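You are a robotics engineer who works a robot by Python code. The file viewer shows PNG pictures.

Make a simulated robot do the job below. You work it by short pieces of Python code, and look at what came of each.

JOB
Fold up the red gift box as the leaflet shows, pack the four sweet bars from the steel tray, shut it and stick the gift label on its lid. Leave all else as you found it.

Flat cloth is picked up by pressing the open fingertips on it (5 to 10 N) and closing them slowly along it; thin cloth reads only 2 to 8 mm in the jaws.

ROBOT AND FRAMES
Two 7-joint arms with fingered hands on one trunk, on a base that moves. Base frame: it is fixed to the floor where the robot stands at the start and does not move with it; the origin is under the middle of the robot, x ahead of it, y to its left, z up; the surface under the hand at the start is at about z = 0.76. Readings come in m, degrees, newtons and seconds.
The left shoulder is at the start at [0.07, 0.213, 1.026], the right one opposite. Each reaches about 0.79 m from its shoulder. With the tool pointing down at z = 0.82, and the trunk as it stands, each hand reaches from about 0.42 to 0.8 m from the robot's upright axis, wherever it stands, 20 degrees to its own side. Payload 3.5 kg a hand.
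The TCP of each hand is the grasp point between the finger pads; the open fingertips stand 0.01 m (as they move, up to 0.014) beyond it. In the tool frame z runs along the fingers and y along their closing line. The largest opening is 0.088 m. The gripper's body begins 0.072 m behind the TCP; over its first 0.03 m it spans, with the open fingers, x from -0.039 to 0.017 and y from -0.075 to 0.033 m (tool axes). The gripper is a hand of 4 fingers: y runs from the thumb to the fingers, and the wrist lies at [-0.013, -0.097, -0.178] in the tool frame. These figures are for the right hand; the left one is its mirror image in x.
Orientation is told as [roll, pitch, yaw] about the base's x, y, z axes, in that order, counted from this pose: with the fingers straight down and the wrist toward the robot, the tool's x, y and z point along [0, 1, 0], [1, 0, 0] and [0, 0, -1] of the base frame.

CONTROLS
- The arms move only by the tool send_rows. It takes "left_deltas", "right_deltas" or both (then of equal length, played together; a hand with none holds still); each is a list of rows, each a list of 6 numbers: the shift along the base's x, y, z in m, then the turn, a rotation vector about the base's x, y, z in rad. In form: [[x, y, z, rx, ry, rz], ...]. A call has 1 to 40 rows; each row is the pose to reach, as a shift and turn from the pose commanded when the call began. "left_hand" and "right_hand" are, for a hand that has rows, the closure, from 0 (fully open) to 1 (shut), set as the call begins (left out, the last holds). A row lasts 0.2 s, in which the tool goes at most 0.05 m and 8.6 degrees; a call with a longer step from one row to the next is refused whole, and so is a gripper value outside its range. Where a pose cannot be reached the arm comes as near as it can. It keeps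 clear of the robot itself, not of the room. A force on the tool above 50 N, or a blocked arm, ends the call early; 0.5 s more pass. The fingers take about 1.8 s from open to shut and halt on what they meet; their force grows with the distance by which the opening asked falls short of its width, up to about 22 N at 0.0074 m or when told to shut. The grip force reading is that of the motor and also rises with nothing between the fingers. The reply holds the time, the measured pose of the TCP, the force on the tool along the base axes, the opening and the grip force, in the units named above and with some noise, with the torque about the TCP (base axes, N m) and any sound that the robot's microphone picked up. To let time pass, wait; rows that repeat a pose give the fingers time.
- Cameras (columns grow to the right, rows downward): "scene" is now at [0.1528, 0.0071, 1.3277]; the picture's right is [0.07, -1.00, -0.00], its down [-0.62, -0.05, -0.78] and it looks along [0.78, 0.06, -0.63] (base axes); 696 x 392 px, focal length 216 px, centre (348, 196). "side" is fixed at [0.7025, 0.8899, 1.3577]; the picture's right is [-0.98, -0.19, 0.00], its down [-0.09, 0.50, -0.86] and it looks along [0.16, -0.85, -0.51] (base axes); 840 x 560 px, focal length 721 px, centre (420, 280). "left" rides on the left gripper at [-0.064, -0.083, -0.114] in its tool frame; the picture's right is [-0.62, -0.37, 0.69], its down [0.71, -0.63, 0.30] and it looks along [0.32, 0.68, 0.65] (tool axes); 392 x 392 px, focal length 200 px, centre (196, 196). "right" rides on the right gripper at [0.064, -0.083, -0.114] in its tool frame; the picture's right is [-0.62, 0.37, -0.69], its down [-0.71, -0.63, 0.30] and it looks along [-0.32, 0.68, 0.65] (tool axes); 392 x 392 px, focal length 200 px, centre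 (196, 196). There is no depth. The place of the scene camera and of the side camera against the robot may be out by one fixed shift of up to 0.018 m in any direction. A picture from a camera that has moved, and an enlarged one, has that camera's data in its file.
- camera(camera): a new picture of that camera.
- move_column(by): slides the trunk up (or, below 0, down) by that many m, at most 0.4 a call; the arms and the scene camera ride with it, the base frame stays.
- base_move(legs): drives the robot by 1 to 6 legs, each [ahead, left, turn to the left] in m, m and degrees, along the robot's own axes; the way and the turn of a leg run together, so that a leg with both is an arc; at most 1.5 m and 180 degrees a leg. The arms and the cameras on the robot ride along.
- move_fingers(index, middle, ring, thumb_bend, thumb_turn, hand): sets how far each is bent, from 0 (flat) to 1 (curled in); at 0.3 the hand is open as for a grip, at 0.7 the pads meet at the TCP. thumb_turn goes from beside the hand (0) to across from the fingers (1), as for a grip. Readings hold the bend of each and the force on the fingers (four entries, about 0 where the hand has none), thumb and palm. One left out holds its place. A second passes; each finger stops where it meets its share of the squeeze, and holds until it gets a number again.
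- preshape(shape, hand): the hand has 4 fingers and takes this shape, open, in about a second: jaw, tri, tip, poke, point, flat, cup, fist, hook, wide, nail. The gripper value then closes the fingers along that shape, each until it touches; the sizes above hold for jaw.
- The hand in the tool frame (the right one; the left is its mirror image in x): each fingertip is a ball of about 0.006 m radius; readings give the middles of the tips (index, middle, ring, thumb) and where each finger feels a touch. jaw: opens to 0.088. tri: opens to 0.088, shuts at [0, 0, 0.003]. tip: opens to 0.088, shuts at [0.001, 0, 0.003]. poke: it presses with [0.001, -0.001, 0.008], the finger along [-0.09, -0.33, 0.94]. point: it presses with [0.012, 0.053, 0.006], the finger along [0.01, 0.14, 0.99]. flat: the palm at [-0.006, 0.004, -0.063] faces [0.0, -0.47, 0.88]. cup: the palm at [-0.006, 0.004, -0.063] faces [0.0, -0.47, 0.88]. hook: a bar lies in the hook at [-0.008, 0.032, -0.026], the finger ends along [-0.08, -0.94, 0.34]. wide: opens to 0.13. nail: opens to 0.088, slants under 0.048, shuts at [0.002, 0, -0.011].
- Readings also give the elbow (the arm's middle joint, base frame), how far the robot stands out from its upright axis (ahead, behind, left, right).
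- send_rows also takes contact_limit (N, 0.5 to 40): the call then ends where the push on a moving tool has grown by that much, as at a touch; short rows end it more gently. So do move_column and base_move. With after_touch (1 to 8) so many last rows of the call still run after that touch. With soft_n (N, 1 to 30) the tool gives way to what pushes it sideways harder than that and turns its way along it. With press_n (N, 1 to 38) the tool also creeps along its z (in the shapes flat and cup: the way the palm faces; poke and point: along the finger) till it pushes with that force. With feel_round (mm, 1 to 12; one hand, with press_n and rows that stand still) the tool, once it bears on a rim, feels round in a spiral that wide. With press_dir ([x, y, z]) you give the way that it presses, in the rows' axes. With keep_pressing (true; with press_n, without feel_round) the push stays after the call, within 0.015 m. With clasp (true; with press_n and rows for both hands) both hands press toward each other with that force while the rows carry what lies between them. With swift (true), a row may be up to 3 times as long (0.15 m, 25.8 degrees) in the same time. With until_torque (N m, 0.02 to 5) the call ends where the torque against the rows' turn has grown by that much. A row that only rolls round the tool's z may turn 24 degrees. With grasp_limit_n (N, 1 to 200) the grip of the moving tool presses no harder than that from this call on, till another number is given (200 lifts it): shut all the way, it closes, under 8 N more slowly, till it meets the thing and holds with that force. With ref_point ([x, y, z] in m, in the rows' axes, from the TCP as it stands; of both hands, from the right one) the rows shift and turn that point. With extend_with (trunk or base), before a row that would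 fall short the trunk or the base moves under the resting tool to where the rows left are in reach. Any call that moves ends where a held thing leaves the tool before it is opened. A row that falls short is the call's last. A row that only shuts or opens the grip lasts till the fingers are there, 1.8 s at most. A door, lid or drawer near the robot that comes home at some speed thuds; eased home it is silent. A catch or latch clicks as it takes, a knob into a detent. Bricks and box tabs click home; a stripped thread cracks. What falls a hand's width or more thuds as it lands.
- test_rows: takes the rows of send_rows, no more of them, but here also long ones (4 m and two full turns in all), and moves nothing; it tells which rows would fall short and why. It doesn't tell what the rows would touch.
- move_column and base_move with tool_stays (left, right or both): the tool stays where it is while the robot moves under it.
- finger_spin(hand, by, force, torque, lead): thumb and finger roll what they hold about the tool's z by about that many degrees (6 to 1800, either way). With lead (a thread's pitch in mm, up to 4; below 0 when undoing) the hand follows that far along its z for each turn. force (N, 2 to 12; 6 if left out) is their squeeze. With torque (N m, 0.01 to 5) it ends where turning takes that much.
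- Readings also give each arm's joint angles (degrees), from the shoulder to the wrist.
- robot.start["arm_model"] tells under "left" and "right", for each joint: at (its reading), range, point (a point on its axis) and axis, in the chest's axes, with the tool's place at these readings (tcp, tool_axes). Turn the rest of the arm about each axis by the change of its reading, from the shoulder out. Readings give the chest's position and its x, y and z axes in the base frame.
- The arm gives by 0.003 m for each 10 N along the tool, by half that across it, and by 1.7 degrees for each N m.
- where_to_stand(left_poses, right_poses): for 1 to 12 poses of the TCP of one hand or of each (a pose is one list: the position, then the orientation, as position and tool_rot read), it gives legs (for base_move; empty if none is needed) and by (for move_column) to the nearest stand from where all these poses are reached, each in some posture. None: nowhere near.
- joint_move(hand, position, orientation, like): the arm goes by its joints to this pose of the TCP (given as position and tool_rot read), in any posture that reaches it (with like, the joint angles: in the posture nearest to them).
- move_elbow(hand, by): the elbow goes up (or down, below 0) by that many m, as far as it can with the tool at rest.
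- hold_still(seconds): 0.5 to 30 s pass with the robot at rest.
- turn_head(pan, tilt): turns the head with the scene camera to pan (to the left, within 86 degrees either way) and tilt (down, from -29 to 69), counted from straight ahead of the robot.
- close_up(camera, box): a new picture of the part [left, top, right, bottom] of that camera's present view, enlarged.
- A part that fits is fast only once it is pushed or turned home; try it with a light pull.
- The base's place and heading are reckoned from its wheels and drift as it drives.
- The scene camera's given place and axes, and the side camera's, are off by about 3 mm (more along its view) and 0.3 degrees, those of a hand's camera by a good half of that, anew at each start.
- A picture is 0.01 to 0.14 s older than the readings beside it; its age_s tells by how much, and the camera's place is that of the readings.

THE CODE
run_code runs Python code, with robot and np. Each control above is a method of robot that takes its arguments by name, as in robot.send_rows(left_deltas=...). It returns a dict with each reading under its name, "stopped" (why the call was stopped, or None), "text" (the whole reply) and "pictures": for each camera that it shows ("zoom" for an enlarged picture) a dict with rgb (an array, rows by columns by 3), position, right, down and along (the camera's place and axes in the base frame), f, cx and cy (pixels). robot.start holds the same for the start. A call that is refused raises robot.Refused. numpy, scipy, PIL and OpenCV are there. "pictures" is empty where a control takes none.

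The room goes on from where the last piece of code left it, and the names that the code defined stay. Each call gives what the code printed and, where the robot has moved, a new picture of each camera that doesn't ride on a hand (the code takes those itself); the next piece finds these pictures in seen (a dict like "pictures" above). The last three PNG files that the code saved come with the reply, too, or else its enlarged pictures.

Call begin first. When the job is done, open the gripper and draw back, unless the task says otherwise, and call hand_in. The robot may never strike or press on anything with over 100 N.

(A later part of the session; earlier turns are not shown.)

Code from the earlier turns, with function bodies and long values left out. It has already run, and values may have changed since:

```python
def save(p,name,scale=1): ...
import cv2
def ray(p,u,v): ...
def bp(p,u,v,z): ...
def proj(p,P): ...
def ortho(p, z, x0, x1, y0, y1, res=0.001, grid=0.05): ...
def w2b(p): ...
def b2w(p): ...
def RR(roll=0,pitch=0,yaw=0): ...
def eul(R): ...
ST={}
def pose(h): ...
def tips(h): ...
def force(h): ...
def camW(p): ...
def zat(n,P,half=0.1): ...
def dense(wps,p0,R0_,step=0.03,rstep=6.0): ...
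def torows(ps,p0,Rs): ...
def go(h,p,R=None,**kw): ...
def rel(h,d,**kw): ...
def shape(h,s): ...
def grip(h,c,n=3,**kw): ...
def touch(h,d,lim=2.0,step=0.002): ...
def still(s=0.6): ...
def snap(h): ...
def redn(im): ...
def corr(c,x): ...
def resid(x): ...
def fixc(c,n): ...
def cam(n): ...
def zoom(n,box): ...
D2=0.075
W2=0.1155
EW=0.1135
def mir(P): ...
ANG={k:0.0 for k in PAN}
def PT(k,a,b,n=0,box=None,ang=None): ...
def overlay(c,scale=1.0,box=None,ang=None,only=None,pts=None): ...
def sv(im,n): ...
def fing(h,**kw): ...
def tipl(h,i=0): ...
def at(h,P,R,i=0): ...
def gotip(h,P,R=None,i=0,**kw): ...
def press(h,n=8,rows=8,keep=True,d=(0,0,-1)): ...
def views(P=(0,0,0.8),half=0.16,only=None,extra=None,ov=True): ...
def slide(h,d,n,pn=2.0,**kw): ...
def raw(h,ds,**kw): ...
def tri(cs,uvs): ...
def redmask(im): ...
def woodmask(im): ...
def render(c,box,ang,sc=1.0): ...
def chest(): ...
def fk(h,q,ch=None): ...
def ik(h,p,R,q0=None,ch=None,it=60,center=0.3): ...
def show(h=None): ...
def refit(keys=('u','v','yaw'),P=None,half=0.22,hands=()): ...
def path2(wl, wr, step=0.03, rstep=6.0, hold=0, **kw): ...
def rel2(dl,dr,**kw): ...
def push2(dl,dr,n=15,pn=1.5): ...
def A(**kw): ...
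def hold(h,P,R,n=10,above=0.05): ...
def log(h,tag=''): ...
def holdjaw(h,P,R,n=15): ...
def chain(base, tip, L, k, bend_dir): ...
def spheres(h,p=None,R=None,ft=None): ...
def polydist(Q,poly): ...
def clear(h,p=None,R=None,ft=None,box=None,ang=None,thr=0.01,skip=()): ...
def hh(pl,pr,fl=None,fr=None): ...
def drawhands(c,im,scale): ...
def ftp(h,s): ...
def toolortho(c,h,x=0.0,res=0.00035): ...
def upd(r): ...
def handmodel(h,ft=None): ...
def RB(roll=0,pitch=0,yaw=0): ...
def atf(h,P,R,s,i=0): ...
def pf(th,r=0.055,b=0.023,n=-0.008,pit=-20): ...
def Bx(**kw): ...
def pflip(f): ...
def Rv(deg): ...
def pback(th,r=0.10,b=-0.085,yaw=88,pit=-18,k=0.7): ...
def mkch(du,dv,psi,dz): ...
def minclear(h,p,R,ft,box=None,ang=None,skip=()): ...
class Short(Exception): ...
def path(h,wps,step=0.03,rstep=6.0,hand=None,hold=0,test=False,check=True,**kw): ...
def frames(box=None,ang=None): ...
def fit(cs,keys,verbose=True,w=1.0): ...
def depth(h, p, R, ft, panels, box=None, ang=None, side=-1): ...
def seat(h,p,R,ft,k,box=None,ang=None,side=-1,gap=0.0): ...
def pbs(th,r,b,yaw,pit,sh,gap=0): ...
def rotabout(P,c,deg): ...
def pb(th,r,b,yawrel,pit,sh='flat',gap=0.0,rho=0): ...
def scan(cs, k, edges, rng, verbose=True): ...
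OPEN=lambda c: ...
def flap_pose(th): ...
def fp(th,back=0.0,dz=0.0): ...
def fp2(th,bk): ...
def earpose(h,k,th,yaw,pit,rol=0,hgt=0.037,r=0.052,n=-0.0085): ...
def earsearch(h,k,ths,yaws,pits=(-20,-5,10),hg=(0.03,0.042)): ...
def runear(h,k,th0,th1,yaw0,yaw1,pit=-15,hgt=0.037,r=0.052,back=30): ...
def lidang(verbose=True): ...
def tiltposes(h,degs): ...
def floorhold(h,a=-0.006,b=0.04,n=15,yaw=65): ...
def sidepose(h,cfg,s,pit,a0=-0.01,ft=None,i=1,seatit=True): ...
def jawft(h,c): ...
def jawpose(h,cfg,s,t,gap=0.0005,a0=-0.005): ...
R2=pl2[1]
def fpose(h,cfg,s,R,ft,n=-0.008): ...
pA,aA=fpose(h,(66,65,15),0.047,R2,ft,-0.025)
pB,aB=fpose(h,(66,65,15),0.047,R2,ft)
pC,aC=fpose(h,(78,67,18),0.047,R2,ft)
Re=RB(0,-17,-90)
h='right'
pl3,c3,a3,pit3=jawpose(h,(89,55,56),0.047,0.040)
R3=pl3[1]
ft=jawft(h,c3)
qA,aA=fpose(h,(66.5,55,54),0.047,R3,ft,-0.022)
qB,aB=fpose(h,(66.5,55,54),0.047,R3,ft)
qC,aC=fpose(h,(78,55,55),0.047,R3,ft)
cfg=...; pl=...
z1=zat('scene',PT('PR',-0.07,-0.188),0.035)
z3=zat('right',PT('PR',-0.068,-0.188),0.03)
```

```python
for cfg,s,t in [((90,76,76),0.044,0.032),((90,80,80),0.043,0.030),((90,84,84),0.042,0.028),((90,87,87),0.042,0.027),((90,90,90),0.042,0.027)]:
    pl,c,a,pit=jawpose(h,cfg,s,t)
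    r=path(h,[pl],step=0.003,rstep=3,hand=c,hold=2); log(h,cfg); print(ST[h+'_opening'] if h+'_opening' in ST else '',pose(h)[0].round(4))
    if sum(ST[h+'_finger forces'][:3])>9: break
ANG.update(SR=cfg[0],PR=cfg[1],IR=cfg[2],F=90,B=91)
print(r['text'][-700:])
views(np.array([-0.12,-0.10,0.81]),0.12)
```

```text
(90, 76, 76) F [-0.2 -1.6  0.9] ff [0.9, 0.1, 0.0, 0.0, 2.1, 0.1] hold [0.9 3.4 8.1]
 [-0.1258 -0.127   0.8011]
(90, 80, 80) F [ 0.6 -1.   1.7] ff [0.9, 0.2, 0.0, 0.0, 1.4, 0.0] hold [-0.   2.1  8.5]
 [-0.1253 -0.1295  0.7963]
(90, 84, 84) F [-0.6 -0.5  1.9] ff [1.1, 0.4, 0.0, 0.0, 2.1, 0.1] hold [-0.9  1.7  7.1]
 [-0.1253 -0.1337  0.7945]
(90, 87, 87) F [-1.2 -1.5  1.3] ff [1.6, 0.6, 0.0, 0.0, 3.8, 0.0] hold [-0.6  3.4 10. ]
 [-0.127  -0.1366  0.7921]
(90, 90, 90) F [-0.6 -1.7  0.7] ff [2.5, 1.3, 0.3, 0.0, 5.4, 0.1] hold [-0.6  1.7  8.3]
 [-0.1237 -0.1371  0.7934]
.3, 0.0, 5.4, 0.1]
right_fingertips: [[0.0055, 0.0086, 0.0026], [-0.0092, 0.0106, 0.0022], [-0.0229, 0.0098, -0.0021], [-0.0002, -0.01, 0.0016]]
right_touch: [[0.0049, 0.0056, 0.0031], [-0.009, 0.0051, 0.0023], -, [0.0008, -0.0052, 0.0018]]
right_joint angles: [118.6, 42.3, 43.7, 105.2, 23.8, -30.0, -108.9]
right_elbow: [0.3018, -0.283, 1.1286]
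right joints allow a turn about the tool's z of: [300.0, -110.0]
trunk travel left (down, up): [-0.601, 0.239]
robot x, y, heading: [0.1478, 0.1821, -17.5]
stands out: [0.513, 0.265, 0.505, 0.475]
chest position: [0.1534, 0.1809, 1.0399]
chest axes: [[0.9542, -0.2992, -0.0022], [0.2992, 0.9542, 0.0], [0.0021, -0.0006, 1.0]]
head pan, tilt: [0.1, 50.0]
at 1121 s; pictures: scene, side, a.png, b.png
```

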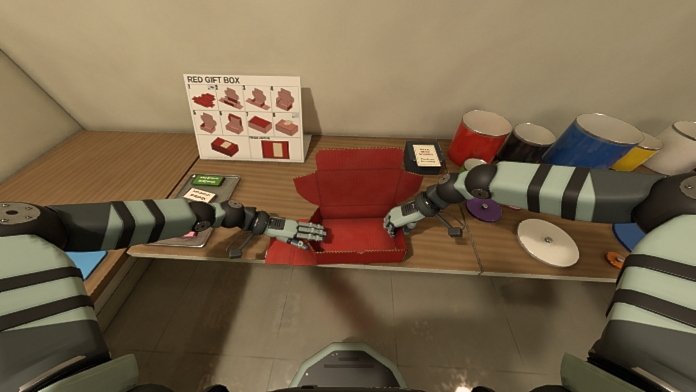

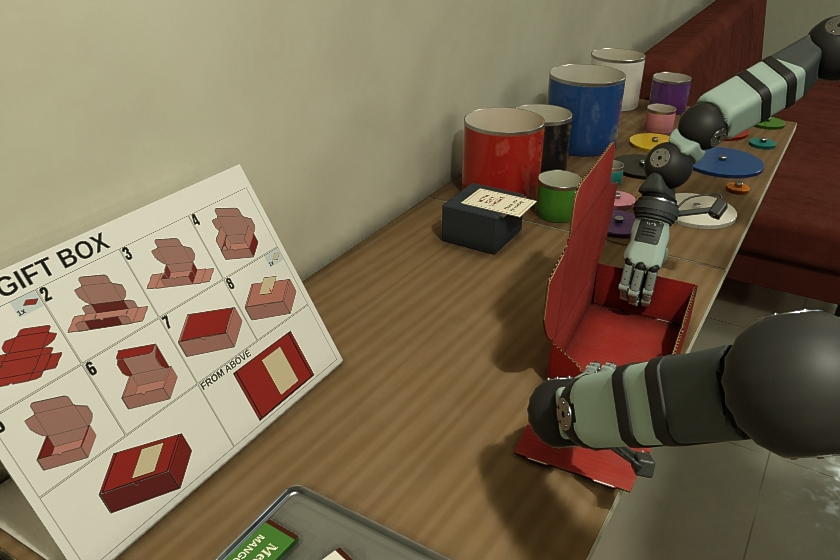

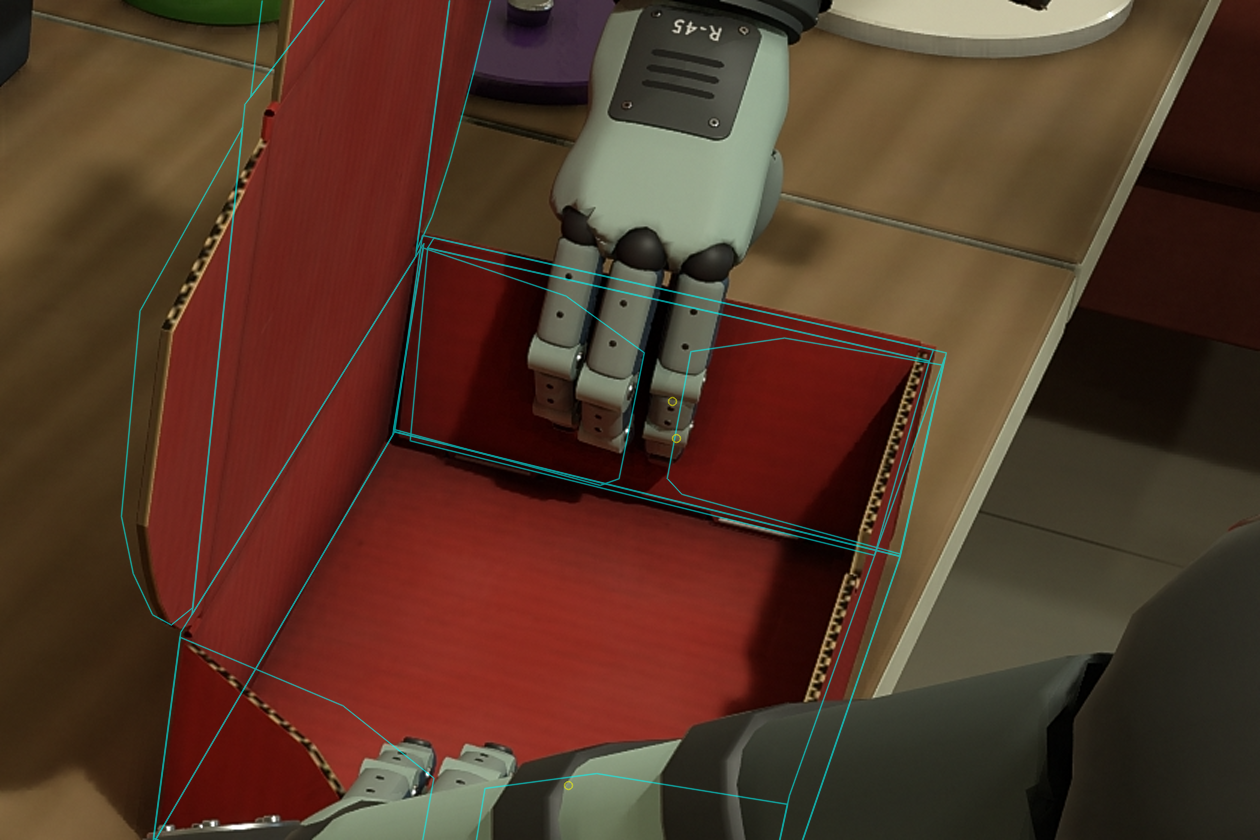

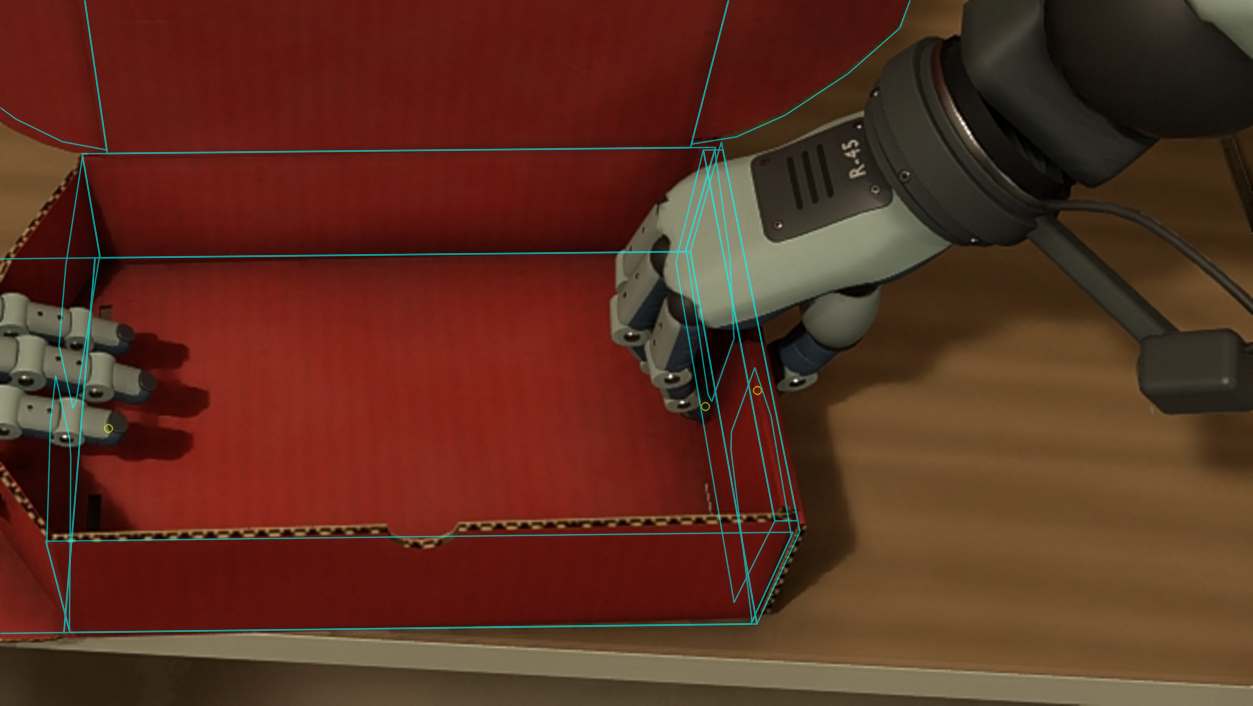

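```python
for c in (0.93,0.97,1.0):
    r=grip(h,c,4); log(h,c); print(np.array(ST['right_fingertips'])[[0,1,3],1])
print([l for l in r['text'].split('\n')][:8])
z=zat('side',PT('floor',0,-0.105,0.01),0.06); sv(cv2.resize(np.clip(255*(z['rgb']/255.)**0.6,0,255).astype(np.uint8),None,fx=1.5,fy=1.5),'a.png')
```

```text
0.93 F [ 0.8 -1.8  0.2] ff [4.1, 2.6, 0.1, 0.0, 8.9, 0.0] hold [0.1 1.3 7.5]
[ 0.0072  0.0093 -0.0087]
0.97 F [ 1.2 -3.   1.4] ff [5.2, 4.0, 0.8, 0.0, 11.7, 0.0] hold [0.3 1.9 7.7]
[ 0.0066  0.0088 -0.0087]
1.0 F [-0.  -2.6  1.2] ff [9.3, 6.7, 1.7, 0.0, 20.1, 0.0] hold [1.  2.6 7.8]
[ 0.0067  0.0069 -0.0095]
['time_s: 1124.8', 'left_position: [0.6122, 0.1892, 0.7567]', 'left_tool_rot: [0.2, -18.0, -106.7]', 'left_ft_force: [1.7, 2.2, 7.8]', 'left_mean force: [1.31, 1.92, 8.26]', 'left_still pressing with: 9', 'left_wrist_torque: [-0.27, 0.24, -0.11]', 'left_gripper_width: 0.0002']
at 1125 s; pictures: scene, side, a.png
```

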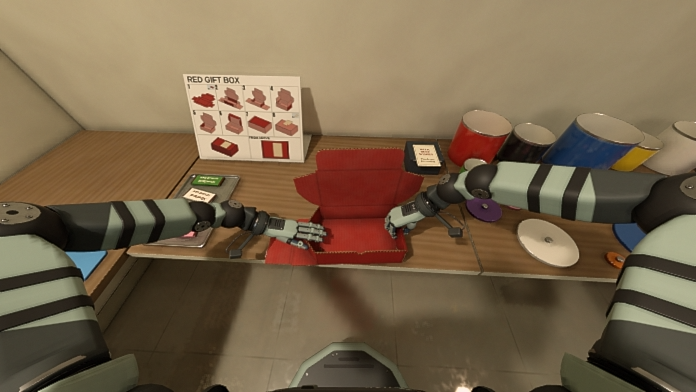

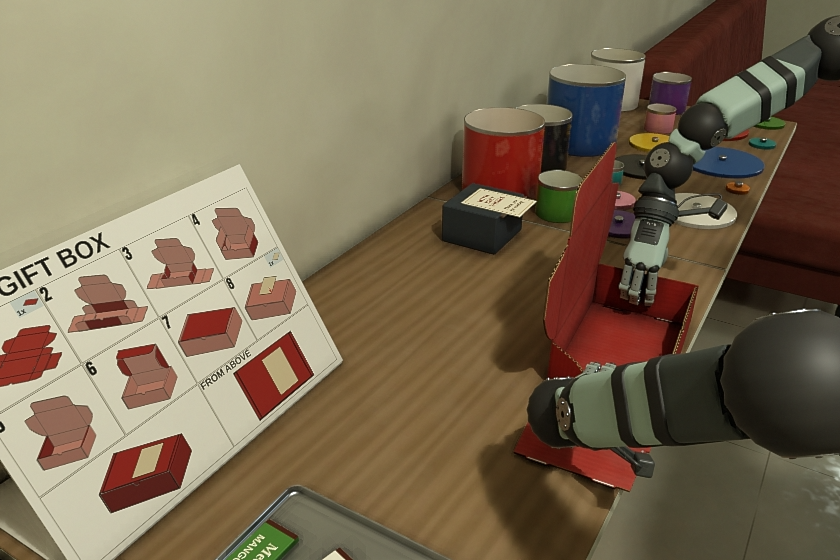

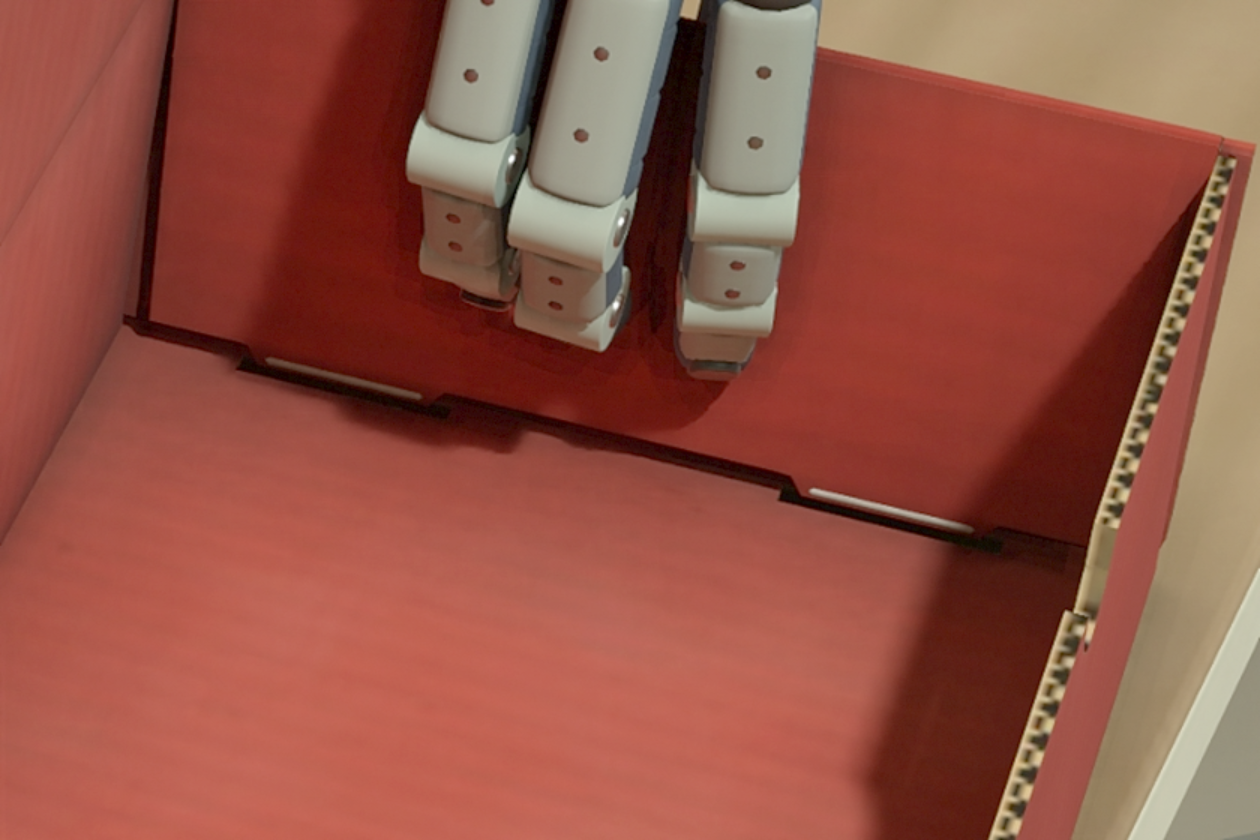

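```python
print([k for k in ST if 'left' not in k and 'right' not in k])
def zslots(S='R',g=0.6,half=0.06):
    sg=-1 if S=='R' else 1
    z=zat('side' if S=='R' else 'scene',PT('floor',0,sg*0.105,0.01),half); return np.clip(255*(z['rgb']/255.)**g,0,255).astype(np.uint8)
za=zat('scene',PT('PR',-0.07,-0.188),0.025)
r=press('right',10,8,keep=False); log(h,'press'); print(pose(h)[0])
print([l for l in r['text'].split('\n') if not l.startswith(('left','right'))])
zb=zat('scene',PT('PR',-0.07,-0.188),0.025)
sv(cv2.resize(zslots(),None,fx=1.5,fy=1.5),'a.png'); sv(np.hstack([za['rgb'],zb['rgb']]),'b.png')
```

```text
['stopped', 'text', 'time_s', 'robot x, y, heading', 'stands out', 'chest position', 'chest axes', 'head pan, tilt']
press F [-2.  -3.8  7.7] ff [9.7, 6.6, 2.1, 0.1, 22.4, 0.0] hold [-0.3  3.8  9.2]
[-0.1241 -0.1368  0.7905]
['time_s: 1126.9', 'trunk travel left (down, up): [-0.601, 0.239]', 'robot x, y, heading: [0.1479, 0.1822, -17.5]', 'stands out: [0.513, 0.265, 0.504, 0.475]', 'chest position: [0.1509, 0.1813, 1.0396]', 'chest axes: [[0.9542, -0.2991, -0.0011], [0.2991, 0.9542, 0.0], [0.001, -0.0004, 1.0]]', 'head pan, tilt: [0.1, 50.0]']
at 1127 s; pictures: scene, side, a.png, b.png
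```

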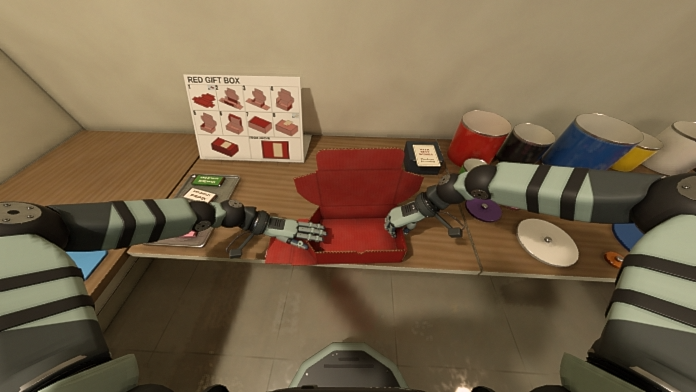

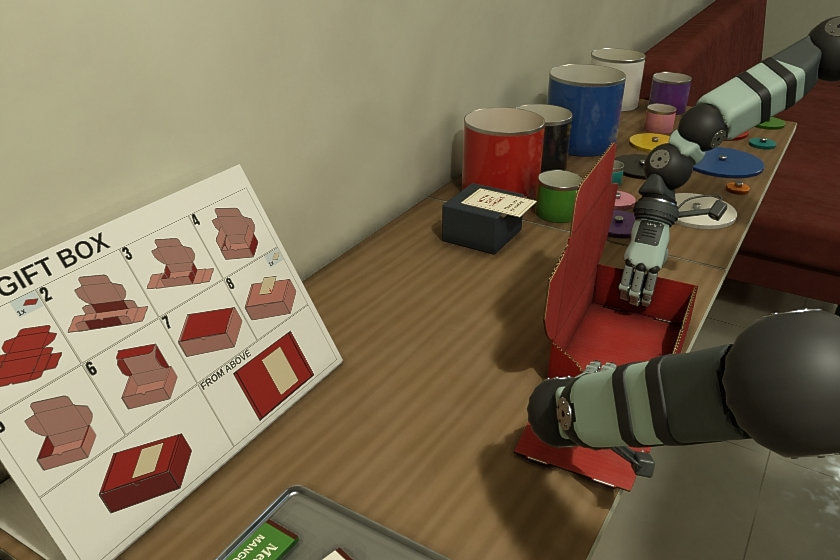

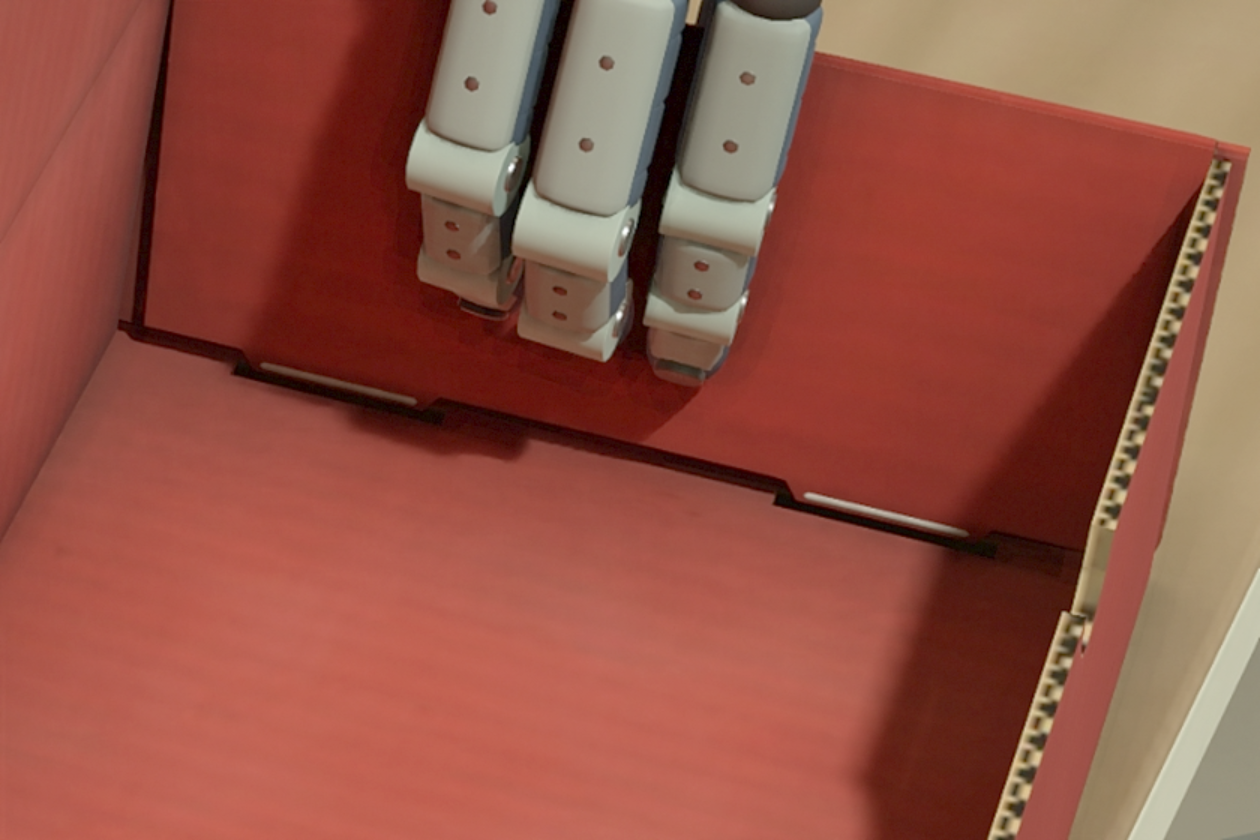

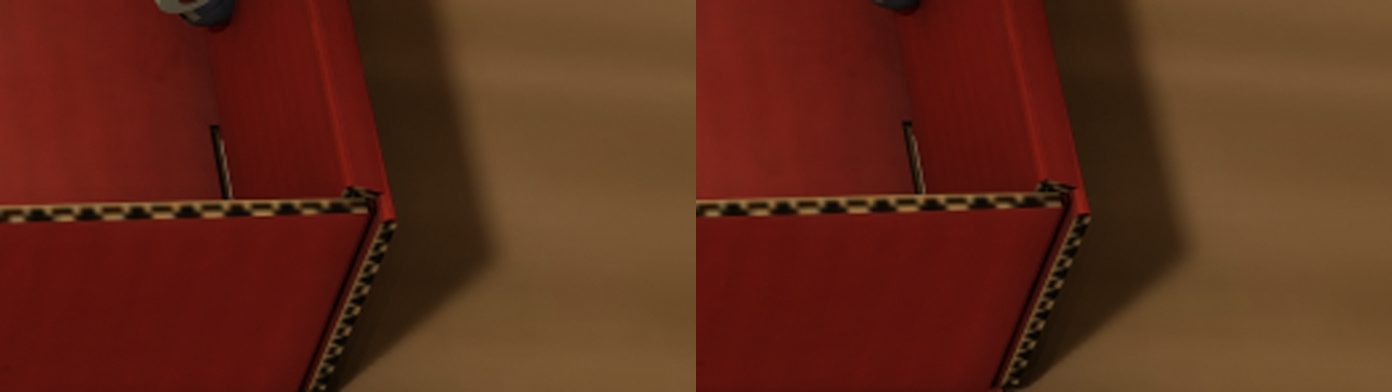

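```python
z=zoom('side',[10,385,125,480]); sv(cv2.resize(z['rgb'],None,fx=1.5,fy=1.5,interpolation=cv2.INTER_CUBIC),'a.png')
z=zoom('scene',[185,72,305,140]); sv(cv2.resize(z['rgb'],None,fx=2,fy=2,interpolation=cv2.INTER_CUBIC),'b.png')
z=zat('side',PT('floor',-0.039,-0.108,0.002),0.025); sv(np.clip(255*(z['rgb']/255.)**0.5,0,255).astype(np.uint8),'c.png')
```

```text
at 1127 s; pictures: a.png, b.png, c.png
```

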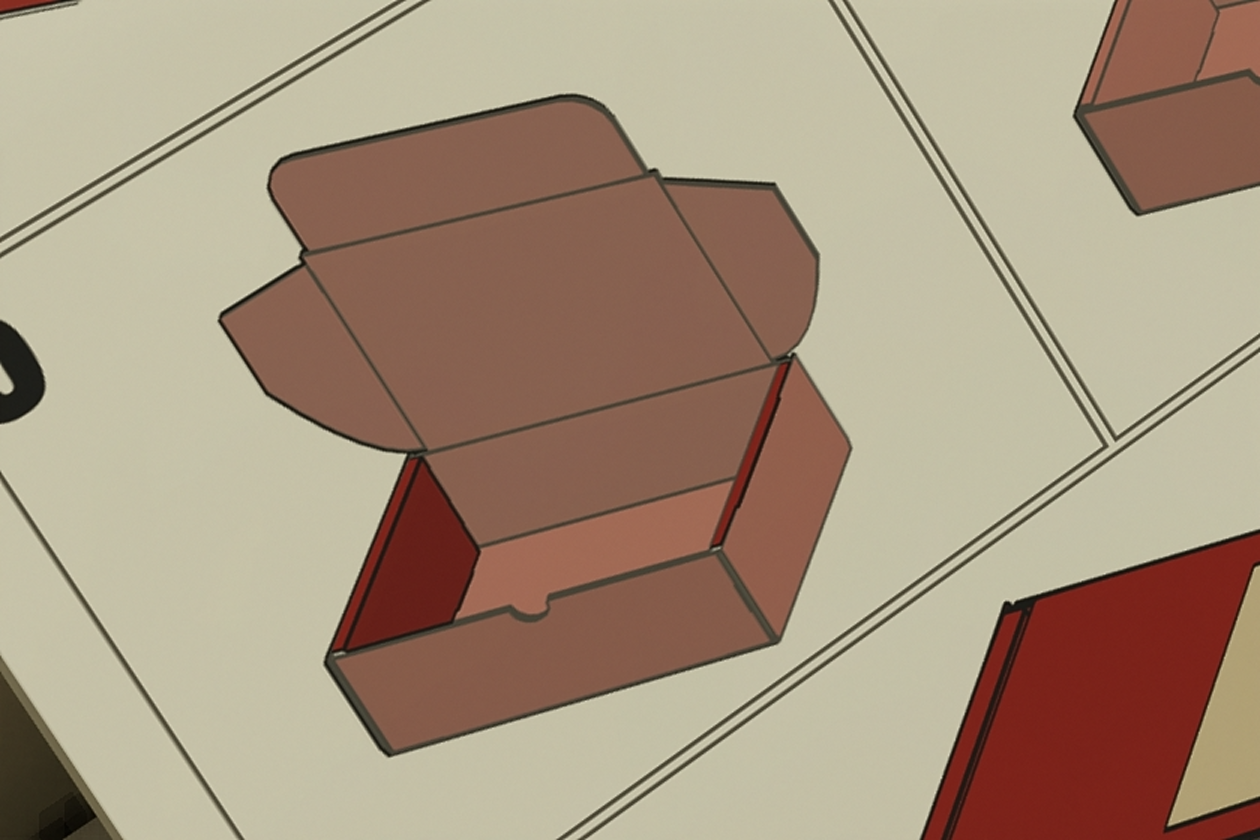

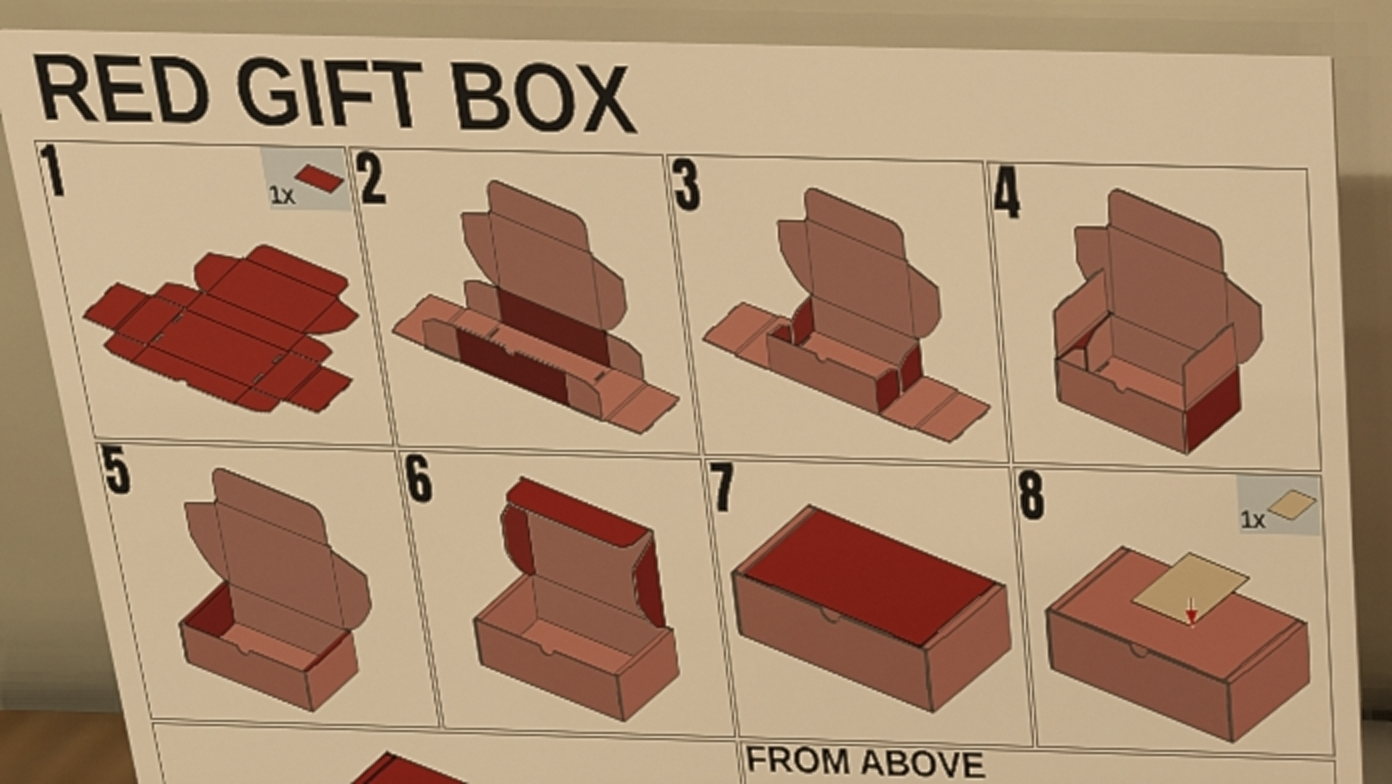

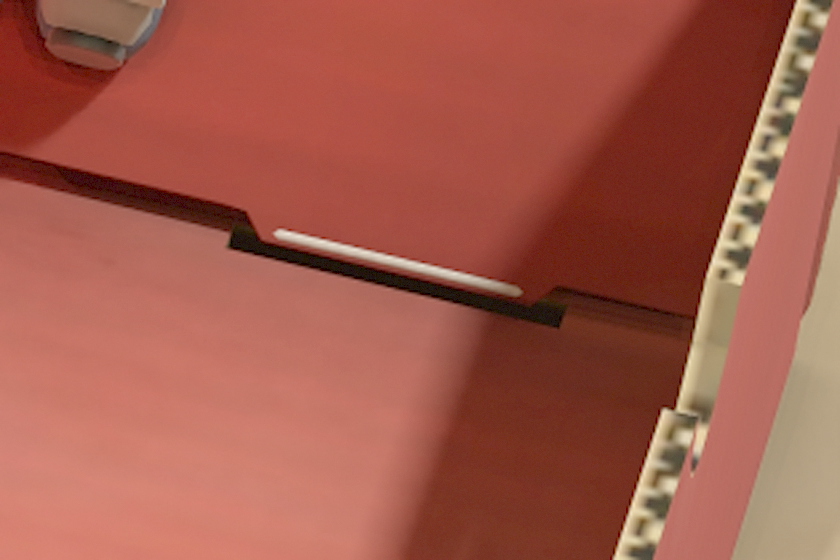

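```python
rel(h,[0,0,0.002],step=0.001)
grip(h,0.85,4); log(h,0.85); im1=zslots()
grip(h,0.65,4); log(h,0.65); im2=zslots()
sv(np.hstack([im1,im2]),'a.png'); zb=zat('scene',PT('PR',-0.07,-0.188),0.03); sv(cv2.resize(zb['rgb'],None,fx=1.5,fy=1.5),'b.png')
```

```text
0.85 F [-0.2  0.2  0.2] ff [0.7, 0.0, 0.8, 0.1, 1.3, 0.1] hold [-0.8  2.4  7.4]
0.65 F [-0.4  1.2  1.4] ff [0.3, 0.3, 0.1, 0.0, 0.0, 0.0] hold [-0.5  1.7  7.7]
at 1134 s; pictures: scene, side, a.png, b.png
```

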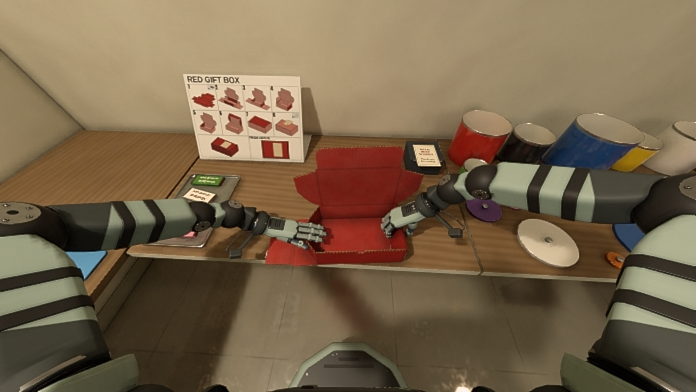

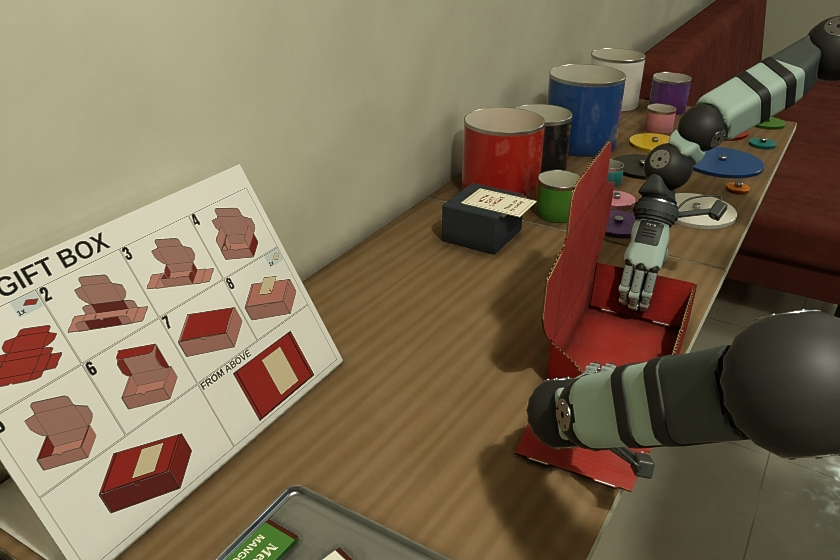

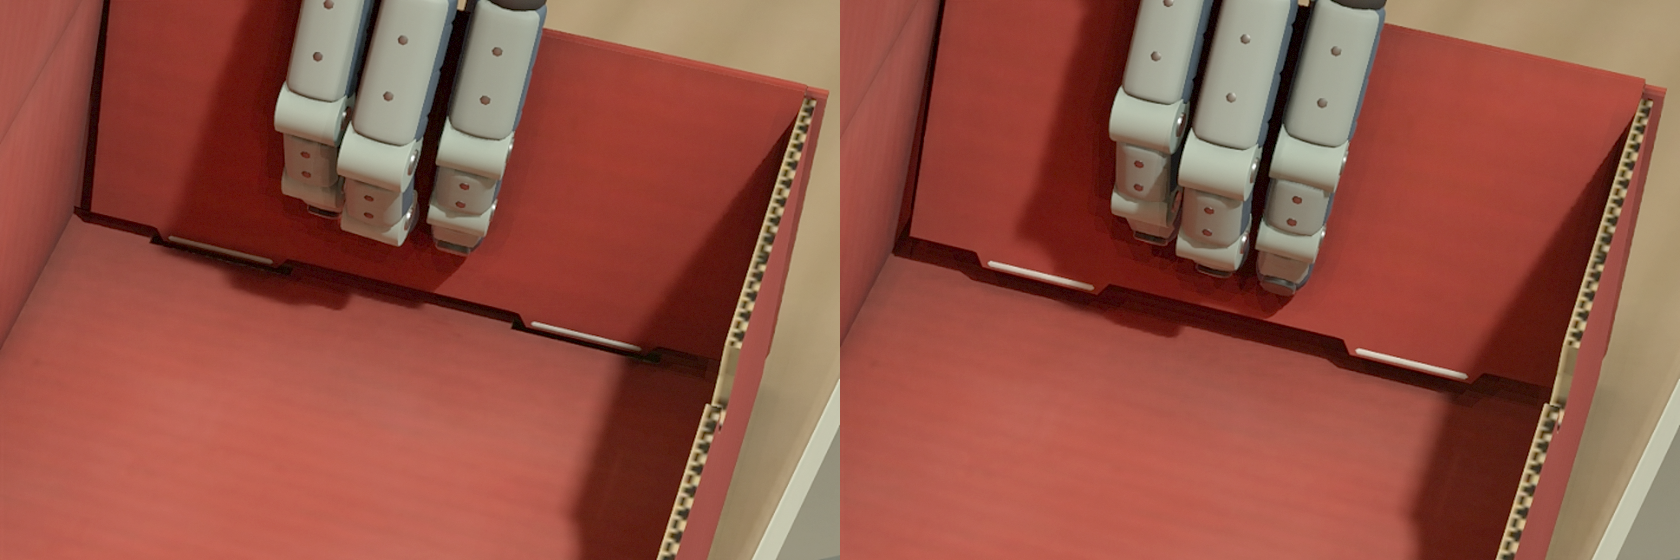

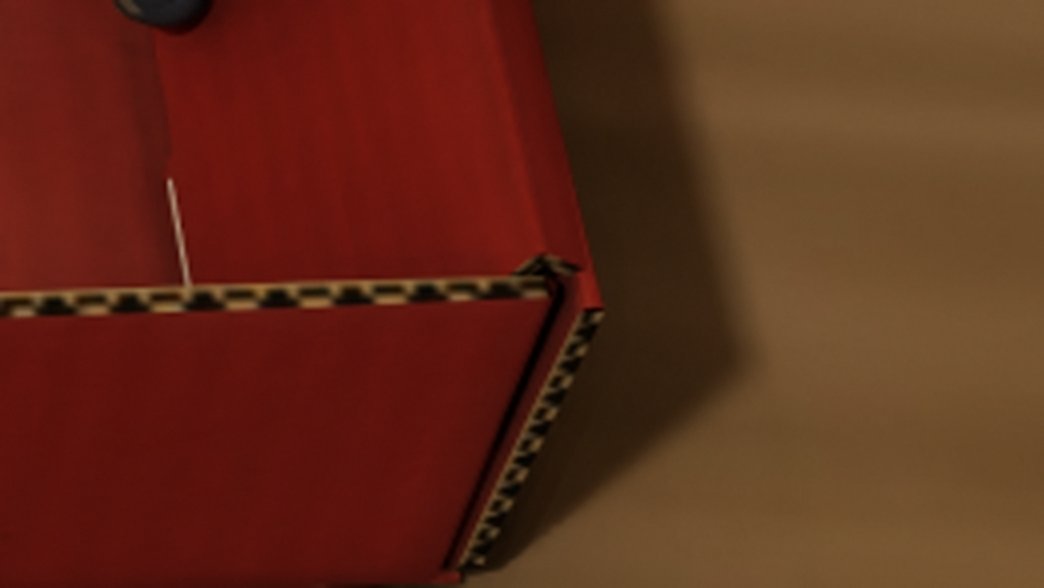

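```python
cs=refit(['u','v','yaw'])
Rq=RB(0,-14,90)
Pq=PT('floor',-0.005,-(W2-0.0035),0.028)
print(Pq,pose(h)[0])
ANG.update(SR=90,PR=70,IR=110)
for dz in (0,-0.008,-0.014): print(dz,clear(h,Pq+[0,0,dz],Rq,jawft(h,0.87),thr=0.006))
path(h,[(Pq,Rq)],step=0.003,rstep=3,hand=0.75,hold=1)
grip(h,0.87,3); log(h,'pinch')
r=touch(h,[0,0,-0.018],5,0.001); show(h); print(tips(h).round(4))
sv(cv2.resize(zslots(),None,fx=1.3,fy=1.3),'a.png')
```

```text
fit {'u': -0.1216, 'v': -0.0258, 'yaw': 2.7} 9094
[-0.1213 -0.1379  0.791 ] [-0.1241 -0.1363  0.7906]
0 {'eFR': ('t3', -1), 'SR': ('t3', 0), 'PR': ('i1', 4), 'IR': ('r3', 1)}
-0.008 {'eFR': ('t3', -1), 'SR': ('t3', 0), 'PR': ('i1', 0), 'IR': ('i1', 0)}
-0.014 {'floor': ('t3', 5), 'eFR': ('t3', -1), 'SR': ('t3', 0), 'PR': ('i1', -3), 'IR': ('i1', -4), 'table': ('t3', 5)}
pinch F [ 0.6 -3.4 -0.1] ff [2.0, 0.1, 0.7, 0.0, 5.6, 0.1] hold [0.3 3.4 5.8]
stopped: stopped in row 18 (right hand): the force on the tool changed by as much as was asked; the
right p [-0.12   -0.1396  0.7744] rpy [ -0.4 -13.7  92.6] F [-0.5 -2.8  2.6] ff [1.2, 0.1, 0.2, 0.0, 5.2, 0.1] w 0.0116 jaw
STOPPED stopped in row 18 (right hand): the force on the tool changed by as much as was asked; the commanded pose now lies on the row's line, as far along as the tool got
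   left_touch: [[-0.013, 0.0426, -0.0505], -, [0.0317, 0.0389, -0.0517], [-0.0314, 0.0507, -0.0377]]
   right_touch: [[0.0049, 0.0056, 0.0021], -, -, [0.0006, -0.0055, 0.0033]]
   q [111.8, 48.8, 31.6, 103.5, -2.8, -34.9, -111.7] [109.9, 48.3, 43.7, 100.0, 12.0, -37.8, -115.1]
[[-0.1254 -0.1292  0.7739]
 [-0.1116 -0.1285  0.7748]
 [-0.0977 -0.1281  0.777 ]
 [-0.1193 -0.1492  0.7702]]
at 1141 s; pictures: scene, side, a.png
```

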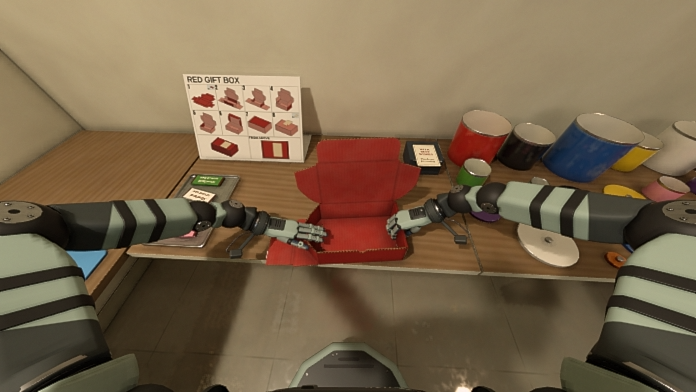

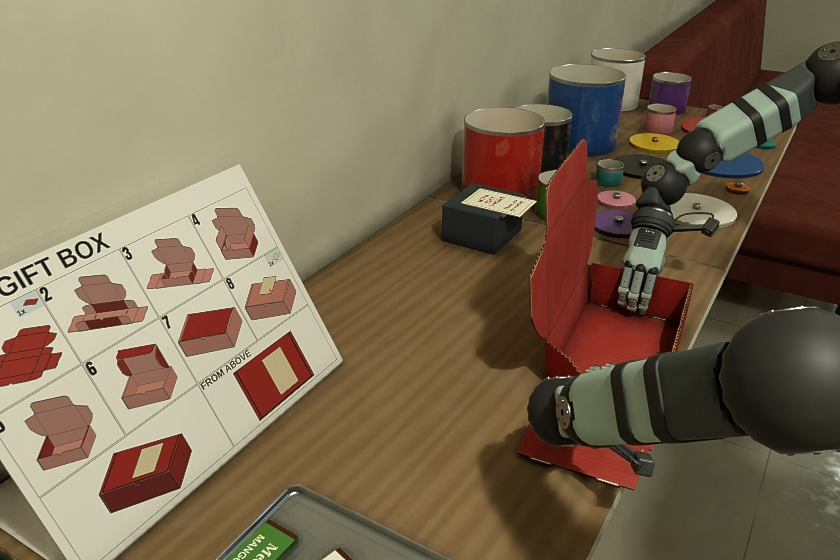

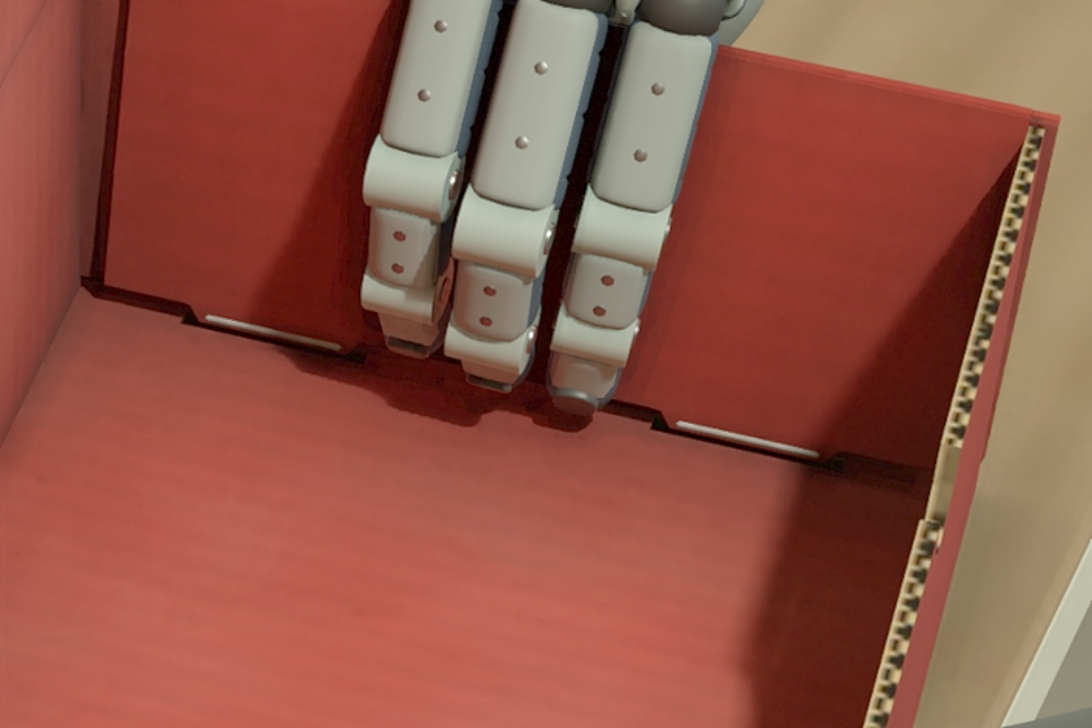

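```python
cs=refit(['u','v','yaw','B']); show('left'); print(tips('left').round(3))
z=zat('right',PT('PR',0,-0.188),0.06)
sv(np.hstack([cv2.resize(z['rgb'],None,fx=2,fy=2,interpolation=cv2.INTER_CUBIC),overlay(cam('left'),2)]),'c.png')
views(np.array([-0.12,-0.02,0.80]),0.13)
```

```text
fit {'u': -0.1177, 'v': -0.0266, 'yaw': 3.6, 'B': 86.0} 8782
left p [-0.1393  0.1444  0.7555] rpy [  0.  -17.6 -89.4] F [0.5 1.6 4.4] ff [5.4, 0.0, 0.4, 0.0, 4.2, 0.1] w 0.0807 flat
STOPPED stopped in row 18 (right hand): the force on the tool changed by as much as was asked; the commanded pose now lies on the row's line, as far along as the tool got
   left_touch: [[-0.013, 0.0426, -0.0505], -, [0.0317, 0.0389, -0.0517], [-0.0314, 0.0507, -0.0377]]
   right_touch: [[0.0049, 0.0056, 0.0021], -, -, [0.0006, -0.0055, 0.0033]]
   q [111.8, 48.8, 31.6, 103.5, -2.8, -34.9, -111.7] [109.9, 48.3, 43.7, 100.0, 12.0, -37.8, -115.1]
[[-0.147  0.074  0.798]
 [-0.13   0.064  0.797]
 [-0.112  0.074  0.796]
 [-0.173  0.11   0.806]]
at 1141 s; pictures: c.png, a.png, b.png
```

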